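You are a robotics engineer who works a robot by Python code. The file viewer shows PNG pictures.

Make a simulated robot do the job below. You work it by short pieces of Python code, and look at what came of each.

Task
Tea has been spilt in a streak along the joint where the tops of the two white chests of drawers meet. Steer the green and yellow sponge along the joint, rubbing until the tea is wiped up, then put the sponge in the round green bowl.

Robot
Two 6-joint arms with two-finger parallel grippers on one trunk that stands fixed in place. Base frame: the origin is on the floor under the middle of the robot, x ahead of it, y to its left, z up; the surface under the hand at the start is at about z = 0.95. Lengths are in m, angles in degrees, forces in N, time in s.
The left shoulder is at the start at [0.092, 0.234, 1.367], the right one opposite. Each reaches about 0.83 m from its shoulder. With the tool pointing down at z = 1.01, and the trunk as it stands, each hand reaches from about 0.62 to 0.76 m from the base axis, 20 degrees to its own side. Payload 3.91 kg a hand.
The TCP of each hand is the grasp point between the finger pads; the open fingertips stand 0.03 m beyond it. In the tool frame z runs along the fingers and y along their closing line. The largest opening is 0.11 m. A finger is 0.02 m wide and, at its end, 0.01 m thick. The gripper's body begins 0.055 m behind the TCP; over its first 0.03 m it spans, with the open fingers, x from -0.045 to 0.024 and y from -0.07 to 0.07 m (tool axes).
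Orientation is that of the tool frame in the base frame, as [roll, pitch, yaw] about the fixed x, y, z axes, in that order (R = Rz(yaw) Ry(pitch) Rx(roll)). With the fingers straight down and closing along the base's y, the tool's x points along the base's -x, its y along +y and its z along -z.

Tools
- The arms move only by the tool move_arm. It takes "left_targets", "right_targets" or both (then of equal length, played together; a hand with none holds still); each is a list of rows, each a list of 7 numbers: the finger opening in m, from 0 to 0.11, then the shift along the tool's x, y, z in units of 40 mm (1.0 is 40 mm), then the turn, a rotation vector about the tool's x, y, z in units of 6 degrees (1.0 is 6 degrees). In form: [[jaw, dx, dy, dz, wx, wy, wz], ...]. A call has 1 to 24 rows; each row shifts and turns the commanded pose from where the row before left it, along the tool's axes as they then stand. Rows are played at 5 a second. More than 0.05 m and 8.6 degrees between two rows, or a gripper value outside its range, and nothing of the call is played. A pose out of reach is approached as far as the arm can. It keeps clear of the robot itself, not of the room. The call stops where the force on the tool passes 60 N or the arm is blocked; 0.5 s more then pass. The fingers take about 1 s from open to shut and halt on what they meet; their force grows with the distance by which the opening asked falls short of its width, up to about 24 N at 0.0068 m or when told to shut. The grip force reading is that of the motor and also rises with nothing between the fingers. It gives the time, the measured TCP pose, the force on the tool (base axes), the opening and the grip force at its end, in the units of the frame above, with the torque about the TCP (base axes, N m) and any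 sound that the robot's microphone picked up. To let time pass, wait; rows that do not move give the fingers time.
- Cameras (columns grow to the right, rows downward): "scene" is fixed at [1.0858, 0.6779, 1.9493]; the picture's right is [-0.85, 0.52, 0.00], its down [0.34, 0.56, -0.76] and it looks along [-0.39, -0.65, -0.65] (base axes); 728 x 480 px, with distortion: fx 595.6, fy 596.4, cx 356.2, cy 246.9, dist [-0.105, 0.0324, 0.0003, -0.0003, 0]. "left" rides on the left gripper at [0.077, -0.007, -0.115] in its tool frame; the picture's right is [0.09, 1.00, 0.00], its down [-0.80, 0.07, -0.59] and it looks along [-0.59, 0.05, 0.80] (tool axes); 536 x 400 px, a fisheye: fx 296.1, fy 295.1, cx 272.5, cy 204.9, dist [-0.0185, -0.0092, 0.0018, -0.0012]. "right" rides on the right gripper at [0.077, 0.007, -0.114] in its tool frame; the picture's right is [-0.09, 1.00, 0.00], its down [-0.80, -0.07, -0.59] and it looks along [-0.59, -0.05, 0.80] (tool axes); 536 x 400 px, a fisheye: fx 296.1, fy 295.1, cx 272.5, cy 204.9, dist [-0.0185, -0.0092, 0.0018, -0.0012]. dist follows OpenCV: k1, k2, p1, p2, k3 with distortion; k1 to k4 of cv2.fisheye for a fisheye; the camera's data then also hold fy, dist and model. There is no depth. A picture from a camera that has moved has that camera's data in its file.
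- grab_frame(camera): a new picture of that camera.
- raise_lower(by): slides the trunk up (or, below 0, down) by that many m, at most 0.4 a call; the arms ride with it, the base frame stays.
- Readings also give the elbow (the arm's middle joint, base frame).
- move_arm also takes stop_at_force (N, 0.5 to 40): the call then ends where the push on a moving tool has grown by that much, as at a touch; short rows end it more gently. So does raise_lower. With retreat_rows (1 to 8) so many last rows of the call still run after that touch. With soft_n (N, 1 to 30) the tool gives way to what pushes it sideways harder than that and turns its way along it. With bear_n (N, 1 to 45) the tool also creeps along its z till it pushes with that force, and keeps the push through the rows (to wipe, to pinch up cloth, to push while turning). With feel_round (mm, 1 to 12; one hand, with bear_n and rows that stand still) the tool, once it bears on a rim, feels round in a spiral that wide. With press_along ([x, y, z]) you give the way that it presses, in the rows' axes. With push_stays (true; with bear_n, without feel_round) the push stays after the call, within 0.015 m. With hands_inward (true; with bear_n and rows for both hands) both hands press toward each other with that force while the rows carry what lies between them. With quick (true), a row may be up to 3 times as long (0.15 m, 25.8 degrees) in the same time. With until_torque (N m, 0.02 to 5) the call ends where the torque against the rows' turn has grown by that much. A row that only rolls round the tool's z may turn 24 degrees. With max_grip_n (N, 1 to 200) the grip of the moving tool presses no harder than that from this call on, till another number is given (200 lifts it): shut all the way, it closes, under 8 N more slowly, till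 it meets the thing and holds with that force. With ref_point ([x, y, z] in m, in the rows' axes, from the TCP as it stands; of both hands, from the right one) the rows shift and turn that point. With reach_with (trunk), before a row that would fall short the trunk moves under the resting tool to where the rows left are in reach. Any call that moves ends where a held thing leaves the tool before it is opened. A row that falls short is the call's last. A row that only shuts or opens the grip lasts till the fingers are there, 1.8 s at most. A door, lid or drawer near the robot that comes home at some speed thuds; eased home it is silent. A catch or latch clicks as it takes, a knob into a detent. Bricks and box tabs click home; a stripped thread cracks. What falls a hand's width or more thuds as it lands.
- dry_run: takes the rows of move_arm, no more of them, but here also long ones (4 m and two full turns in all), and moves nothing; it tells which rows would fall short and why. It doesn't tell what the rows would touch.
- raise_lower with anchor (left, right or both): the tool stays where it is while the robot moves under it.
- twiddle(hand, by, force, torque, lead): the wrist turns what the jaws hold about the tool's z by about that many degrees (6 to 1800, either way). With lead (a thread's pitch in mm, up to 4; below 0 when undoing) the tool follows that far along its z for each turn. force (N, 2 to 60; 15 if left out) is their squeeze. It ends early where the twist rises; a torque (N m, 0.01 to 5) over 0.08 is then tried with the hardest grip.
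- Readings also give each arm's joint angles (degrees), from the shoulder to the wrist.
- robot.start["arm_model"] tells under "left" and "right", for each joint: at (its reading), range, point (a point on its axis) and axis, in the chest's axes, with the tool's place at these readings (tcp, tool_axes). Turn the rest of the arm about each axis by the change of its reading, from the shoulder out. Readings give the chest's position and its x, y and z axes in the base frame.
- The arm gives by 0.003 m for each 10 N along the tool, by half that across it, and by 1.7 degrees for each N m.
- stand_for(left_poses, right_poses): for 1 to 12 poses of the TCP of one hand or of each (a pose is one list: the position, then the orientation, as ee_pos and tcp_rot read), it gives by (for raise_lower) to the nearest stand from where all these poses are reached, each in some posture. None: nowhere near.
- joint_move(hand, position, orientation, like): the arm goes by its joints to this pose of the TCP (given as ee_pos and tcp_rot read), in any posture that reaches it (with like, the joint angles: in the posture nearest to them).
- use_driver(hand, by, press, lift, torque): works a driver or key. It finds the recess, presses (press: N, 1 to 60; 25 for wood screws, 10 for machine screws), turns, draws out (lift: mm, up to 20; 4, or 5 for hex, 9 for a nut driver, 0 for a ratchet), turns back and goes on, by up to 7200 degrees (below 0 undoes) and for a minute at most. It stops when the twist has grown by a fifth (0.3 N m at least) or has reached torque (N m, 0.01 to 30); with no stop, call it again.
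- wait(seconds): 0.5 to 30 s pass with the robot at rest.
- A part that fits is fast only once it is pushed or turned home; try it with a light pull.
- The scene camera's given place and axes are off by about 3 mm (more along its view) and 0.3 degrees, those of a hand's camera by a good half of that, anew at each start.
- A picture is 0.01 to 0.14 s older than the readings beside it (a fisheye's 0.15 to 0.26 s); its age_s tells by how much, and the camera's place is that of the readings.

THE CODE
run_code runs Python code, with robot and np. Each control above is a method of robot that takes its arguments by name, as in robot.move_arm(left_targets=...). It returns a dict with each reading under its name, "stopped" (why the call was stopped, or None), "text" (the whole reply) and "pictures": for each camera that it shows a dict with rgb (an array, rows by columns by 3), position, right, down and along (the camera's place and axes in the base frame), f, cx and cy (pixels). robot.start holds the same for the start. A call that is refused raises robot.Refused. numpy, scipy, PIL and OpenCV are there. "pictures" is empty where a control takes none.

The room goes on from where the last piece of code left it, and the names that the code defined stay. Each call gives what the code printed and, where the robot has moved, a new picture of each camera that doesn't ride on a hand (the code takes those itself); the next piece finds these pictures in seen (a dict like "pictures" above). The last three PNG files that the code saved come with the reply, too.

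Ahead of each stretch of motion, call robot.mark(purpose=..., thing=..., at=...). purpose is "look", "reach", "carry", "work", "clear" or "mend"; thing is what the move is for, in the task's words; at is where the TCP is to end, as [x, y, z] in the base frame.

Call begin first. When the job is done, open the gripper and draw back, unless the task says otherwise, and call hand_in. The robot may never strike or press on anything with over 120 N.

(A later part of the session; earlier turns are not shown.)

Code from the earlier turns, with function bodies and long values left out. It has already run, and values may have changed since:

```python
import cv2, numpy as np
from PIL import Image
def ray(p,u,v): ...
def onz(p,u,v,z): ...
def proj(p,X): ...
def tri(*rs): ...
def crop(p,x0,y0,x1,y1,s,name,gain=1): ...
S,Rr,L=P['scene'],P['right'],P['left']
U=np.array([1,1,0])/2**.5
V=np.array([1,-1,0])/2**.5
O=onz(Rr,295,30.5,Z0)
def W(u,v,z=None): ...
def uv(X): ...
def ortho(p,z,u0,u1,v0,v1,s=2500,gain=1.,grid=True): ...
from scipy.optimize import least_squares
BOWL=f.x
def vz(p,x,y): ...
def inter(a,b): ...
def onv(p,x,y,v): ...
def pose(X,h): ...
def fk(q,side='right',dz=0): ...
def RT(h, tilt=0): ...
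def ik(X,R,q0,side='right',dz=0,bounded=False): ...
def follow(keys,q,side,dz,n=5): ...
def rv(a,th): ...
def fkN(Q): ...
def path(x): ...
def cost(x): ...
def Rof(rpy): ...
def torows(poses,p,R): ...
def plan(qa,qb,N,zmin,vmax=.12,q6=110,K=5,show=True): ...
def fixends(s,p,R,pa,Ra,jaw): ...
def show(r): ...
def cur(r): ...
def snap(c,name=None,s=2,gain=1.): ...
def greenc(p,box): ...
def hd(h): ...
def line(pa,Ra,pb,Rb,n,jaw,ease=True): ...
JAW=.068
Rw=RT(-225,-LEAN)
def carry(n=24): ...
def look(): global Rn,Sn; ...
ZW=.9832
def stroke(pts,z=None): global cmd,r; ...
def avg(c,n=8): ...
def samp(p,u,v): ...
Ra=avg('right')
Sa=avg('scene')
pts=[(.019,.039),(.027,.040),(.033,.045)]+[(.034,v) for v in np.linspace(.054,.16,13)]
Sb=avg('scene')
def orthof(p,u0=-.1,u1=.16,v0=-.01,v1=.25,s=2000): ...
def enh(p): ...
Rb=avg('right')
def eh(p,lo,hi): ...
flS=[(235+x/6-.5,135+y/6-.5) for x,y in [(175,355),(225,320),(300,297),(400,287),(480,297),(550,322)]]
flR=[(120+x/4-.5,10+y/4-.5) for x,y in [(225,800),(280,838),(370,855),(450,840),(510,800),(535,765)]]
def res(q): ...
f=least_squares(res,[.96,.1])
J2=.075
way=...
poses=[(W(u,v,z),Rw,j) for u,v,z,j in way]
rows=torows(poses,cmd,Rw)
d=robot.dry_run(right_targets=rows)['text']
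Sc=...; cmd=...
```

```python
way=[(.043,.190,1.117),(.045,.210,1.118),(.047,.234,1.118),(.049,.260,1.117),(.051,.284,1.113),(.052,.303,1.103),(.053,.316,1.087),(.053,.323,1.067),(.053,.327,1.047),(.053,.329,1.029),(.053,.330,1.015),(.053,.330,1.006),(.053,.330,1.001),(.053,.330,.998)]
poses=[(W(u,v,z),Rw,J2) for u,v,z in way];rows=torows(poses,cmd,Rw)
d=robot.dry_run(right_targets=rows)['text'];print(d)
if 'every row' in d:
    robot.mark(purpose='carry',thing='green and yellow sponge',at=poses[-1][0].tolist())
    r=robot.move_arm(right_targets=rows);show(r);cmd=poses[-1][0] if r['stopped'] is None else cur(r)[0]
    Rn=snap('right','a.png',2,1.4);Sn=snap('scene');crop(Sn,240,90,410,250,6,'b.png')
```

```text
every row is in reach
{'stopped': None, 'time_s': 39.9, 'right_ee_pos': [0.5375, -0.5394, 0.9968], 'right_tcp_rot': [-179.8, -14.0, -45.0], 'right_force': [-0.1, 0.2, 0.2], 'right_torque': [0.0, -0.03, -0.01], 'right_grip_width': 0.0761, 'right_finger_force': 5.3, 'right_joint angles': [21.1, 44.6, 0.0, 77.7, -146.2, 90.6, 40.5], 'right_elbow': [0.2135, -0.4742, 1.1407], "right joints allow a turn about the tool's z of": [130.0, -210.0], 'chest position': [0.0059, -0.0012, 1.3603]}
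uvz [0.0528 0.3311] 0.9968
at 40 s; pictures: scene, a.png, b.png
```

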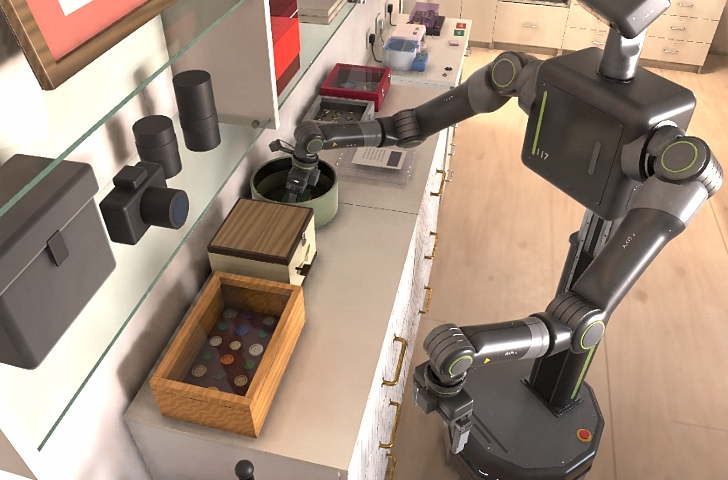

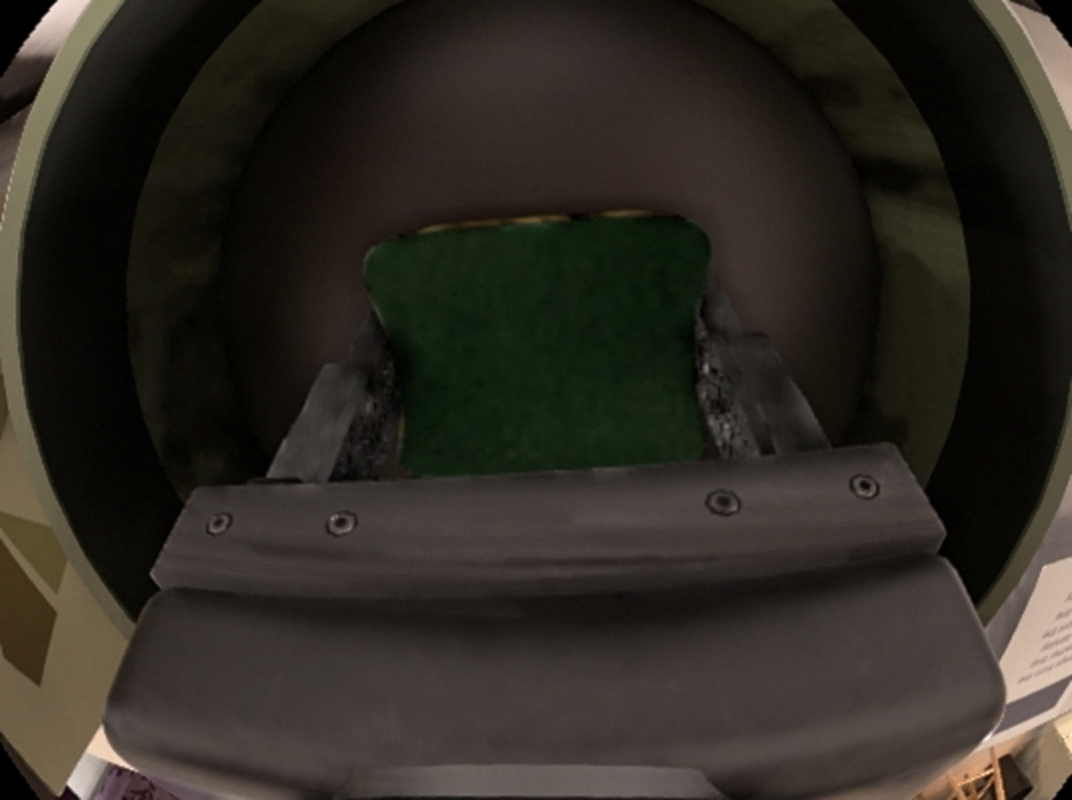

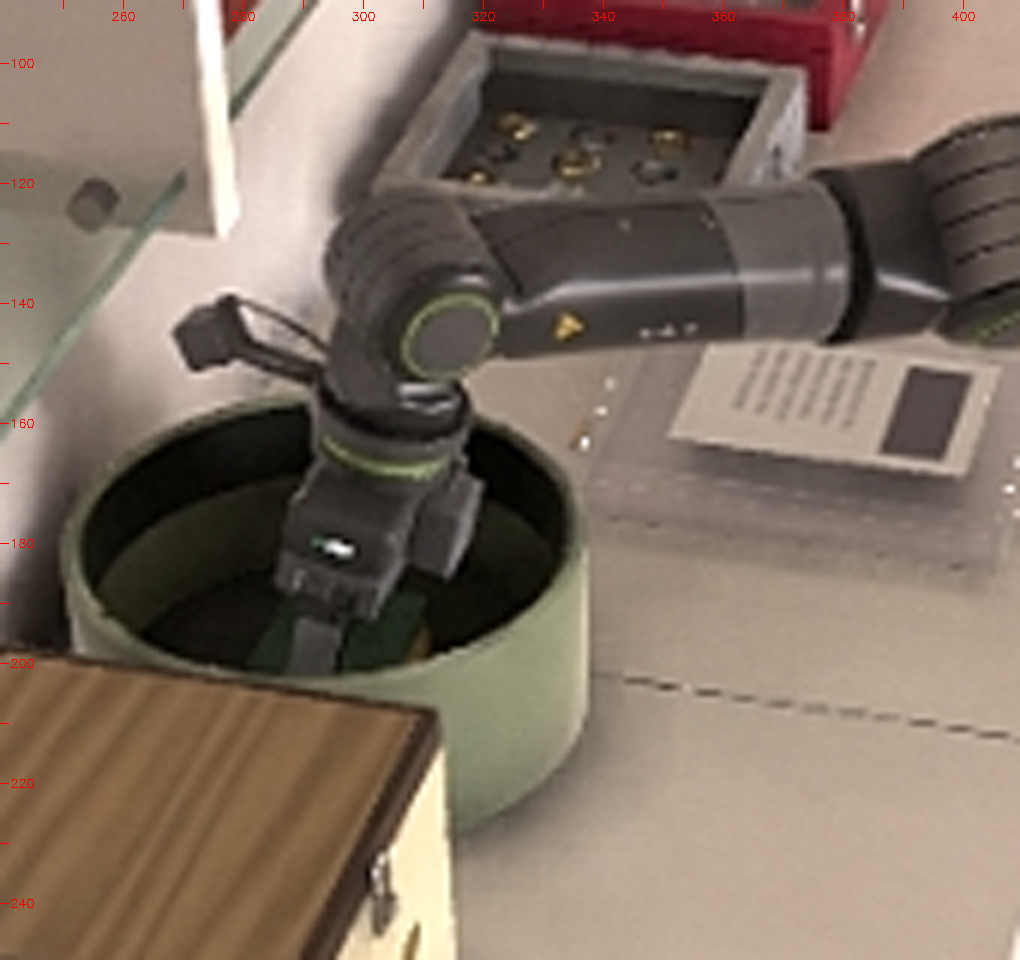

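```python
way=[(.053,.327,1.008),(.053,.322,1.028),(.053,.316,1.052),(.053,.308,1.076),(.053,.295,1.097),(.053,.275,1.110),(.053,.250,1.116),(.053,.222,1.119),(.053,.197,1.121),(.053,.180,1.122),(.053,.172,1.122)]
poses=[(W(u,v,z),Rw,.11) for u,v,z in way];rows=[[.11,0,0,0,0,0,0]]+torows(poses,cmd,Rw)
d=robot.dry_run(right_targets=rows)['text'];print(d)
if 'every row' in d:
    robot.mark(purpose='clear',thing='green and yellow sponge',at=poses[-1][0].tolist())
    r=robot.move_arm(right_targets=rows);print(r['text'])
    Rn=snap('right','a.png',2,1.6);Sd=avg('scene')
    a=np.vstack([S['rgb'][50:300,190:450],Sd['rgb'][50:300,190:450].astype(np.uint8)])
    Image.fromarray(cv2.resize(np.hstack([a[:250],a[250:]]),None,fx=3,fy=3,interpolation=cv2.INTER_CUBIC)).save('b.png')
    Image.fromarray(np.hstack([enh(Sc),enh(Sd)])).save('c.png')
```

```text
every row is in reach
time_s: 43.4
left_ee_pos: [0.6422, 0.2352, 1.0172]
left_tcp_rot: [179.8, 0.0, 180.0]
left_force: [0.8, -0.8, 0.1]
left_torque: [0.01, -0.03, 0.0]
left_grip_width: 0.11
left_finger_force: 0.0
left_joint angles: [45.7, 9.9, 0.0, 63.4, 11.7, -107.8, 6.9]
left_elbow: [0.3575, 0.2619, 1.1382]
right_ee_pos: [0.425, -0.426, 1.1216]
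right_tcp_rot: [-179.8, -14.0, -45.0]
right_force: [-0.4, -0.4, 0.1]
right_torque: [0.03, 0.0, 0.0]
right_grip_width: 0.1101
right_finger_force: 0.0
right_joint angles: [13.0, 55.5, 0.0, 122.5, -128.4, 114.6, 71.8]
right_elbow: [0.162, -0.5198, 1.1752]
right joints allow a turn about the tool's z of: [100.0, -240.0]
trunk travel left (down, up): [-0.857, 0.083]
chest position: [0.0054, -0.0013, 1.3603]
chest axes: [[1.0, 0.0, -0.0041], [0.0, 1.0, 0.0012], [0.0041, -0.0012, 1.0]]
at 43 s; pictures: scene, a.png, b.png, c.png
```

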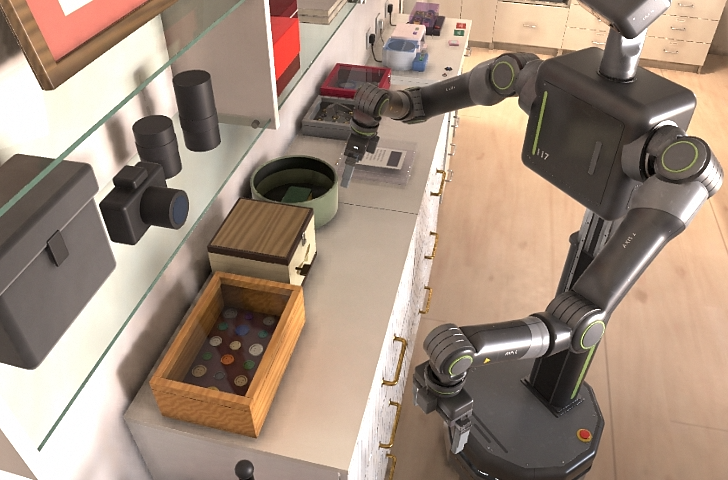

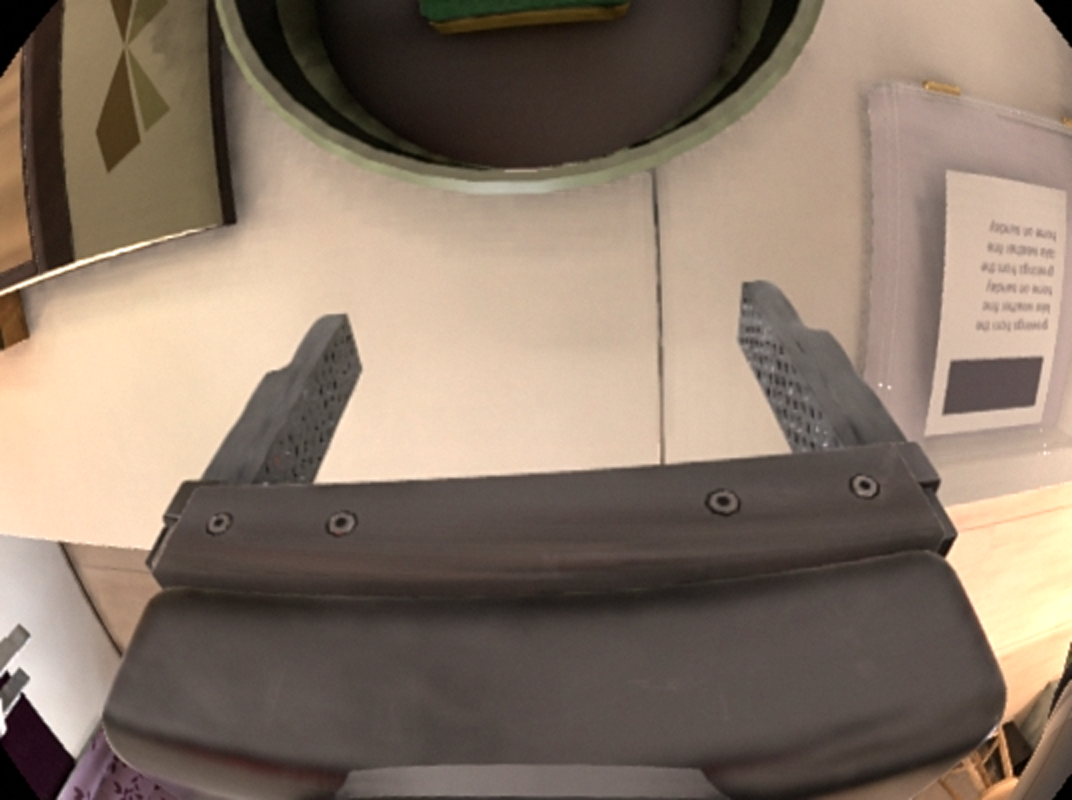

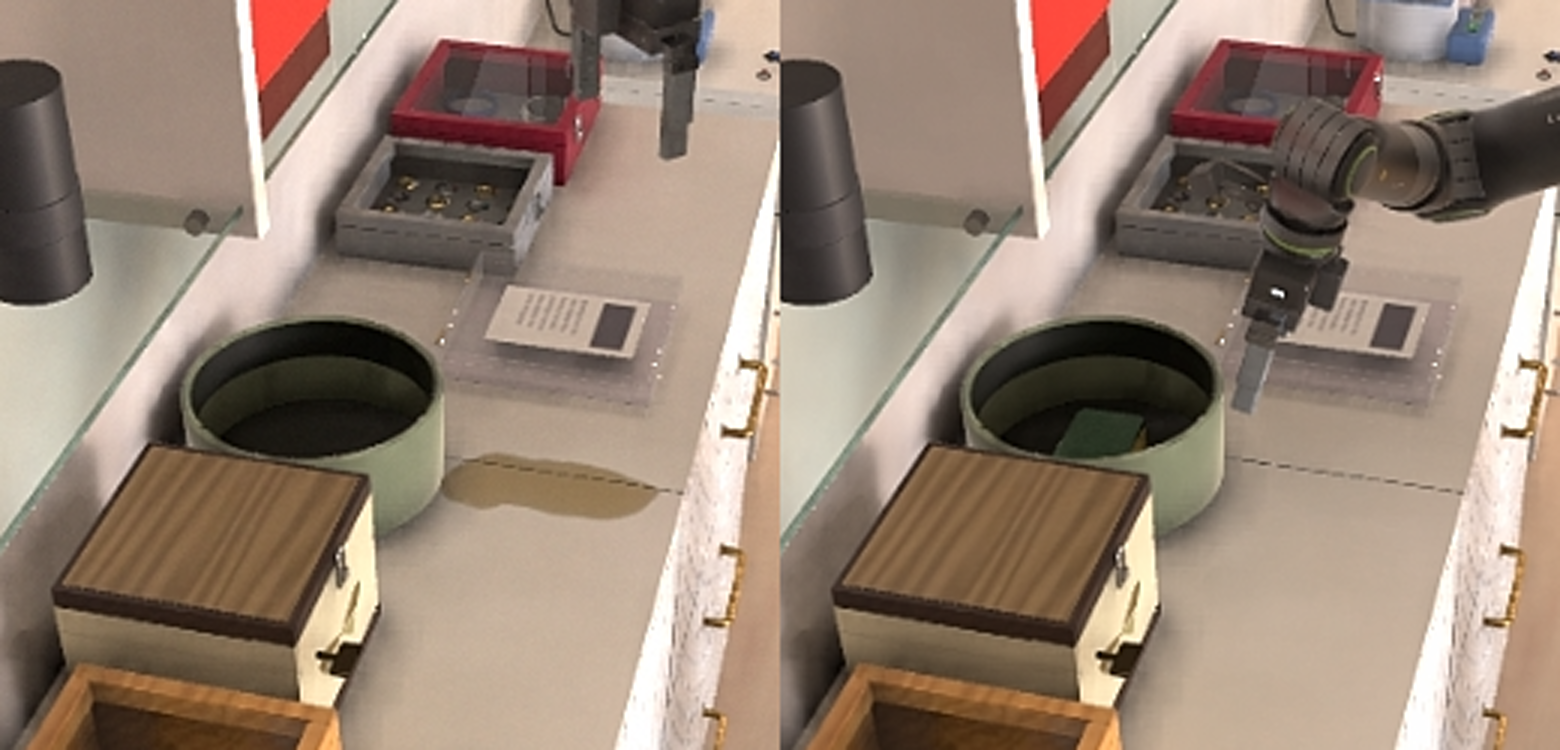

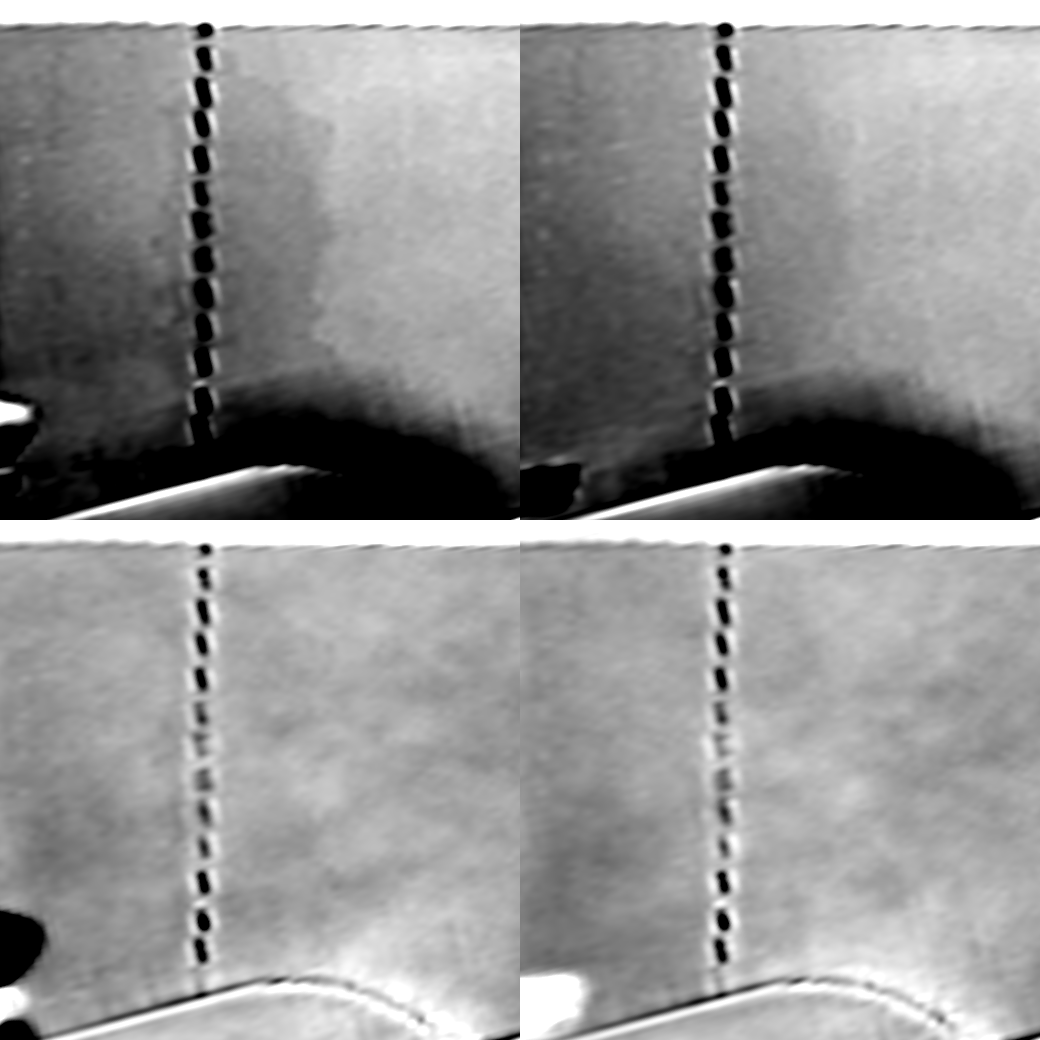

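Request:
hand_in()

```text
Handed in.
```

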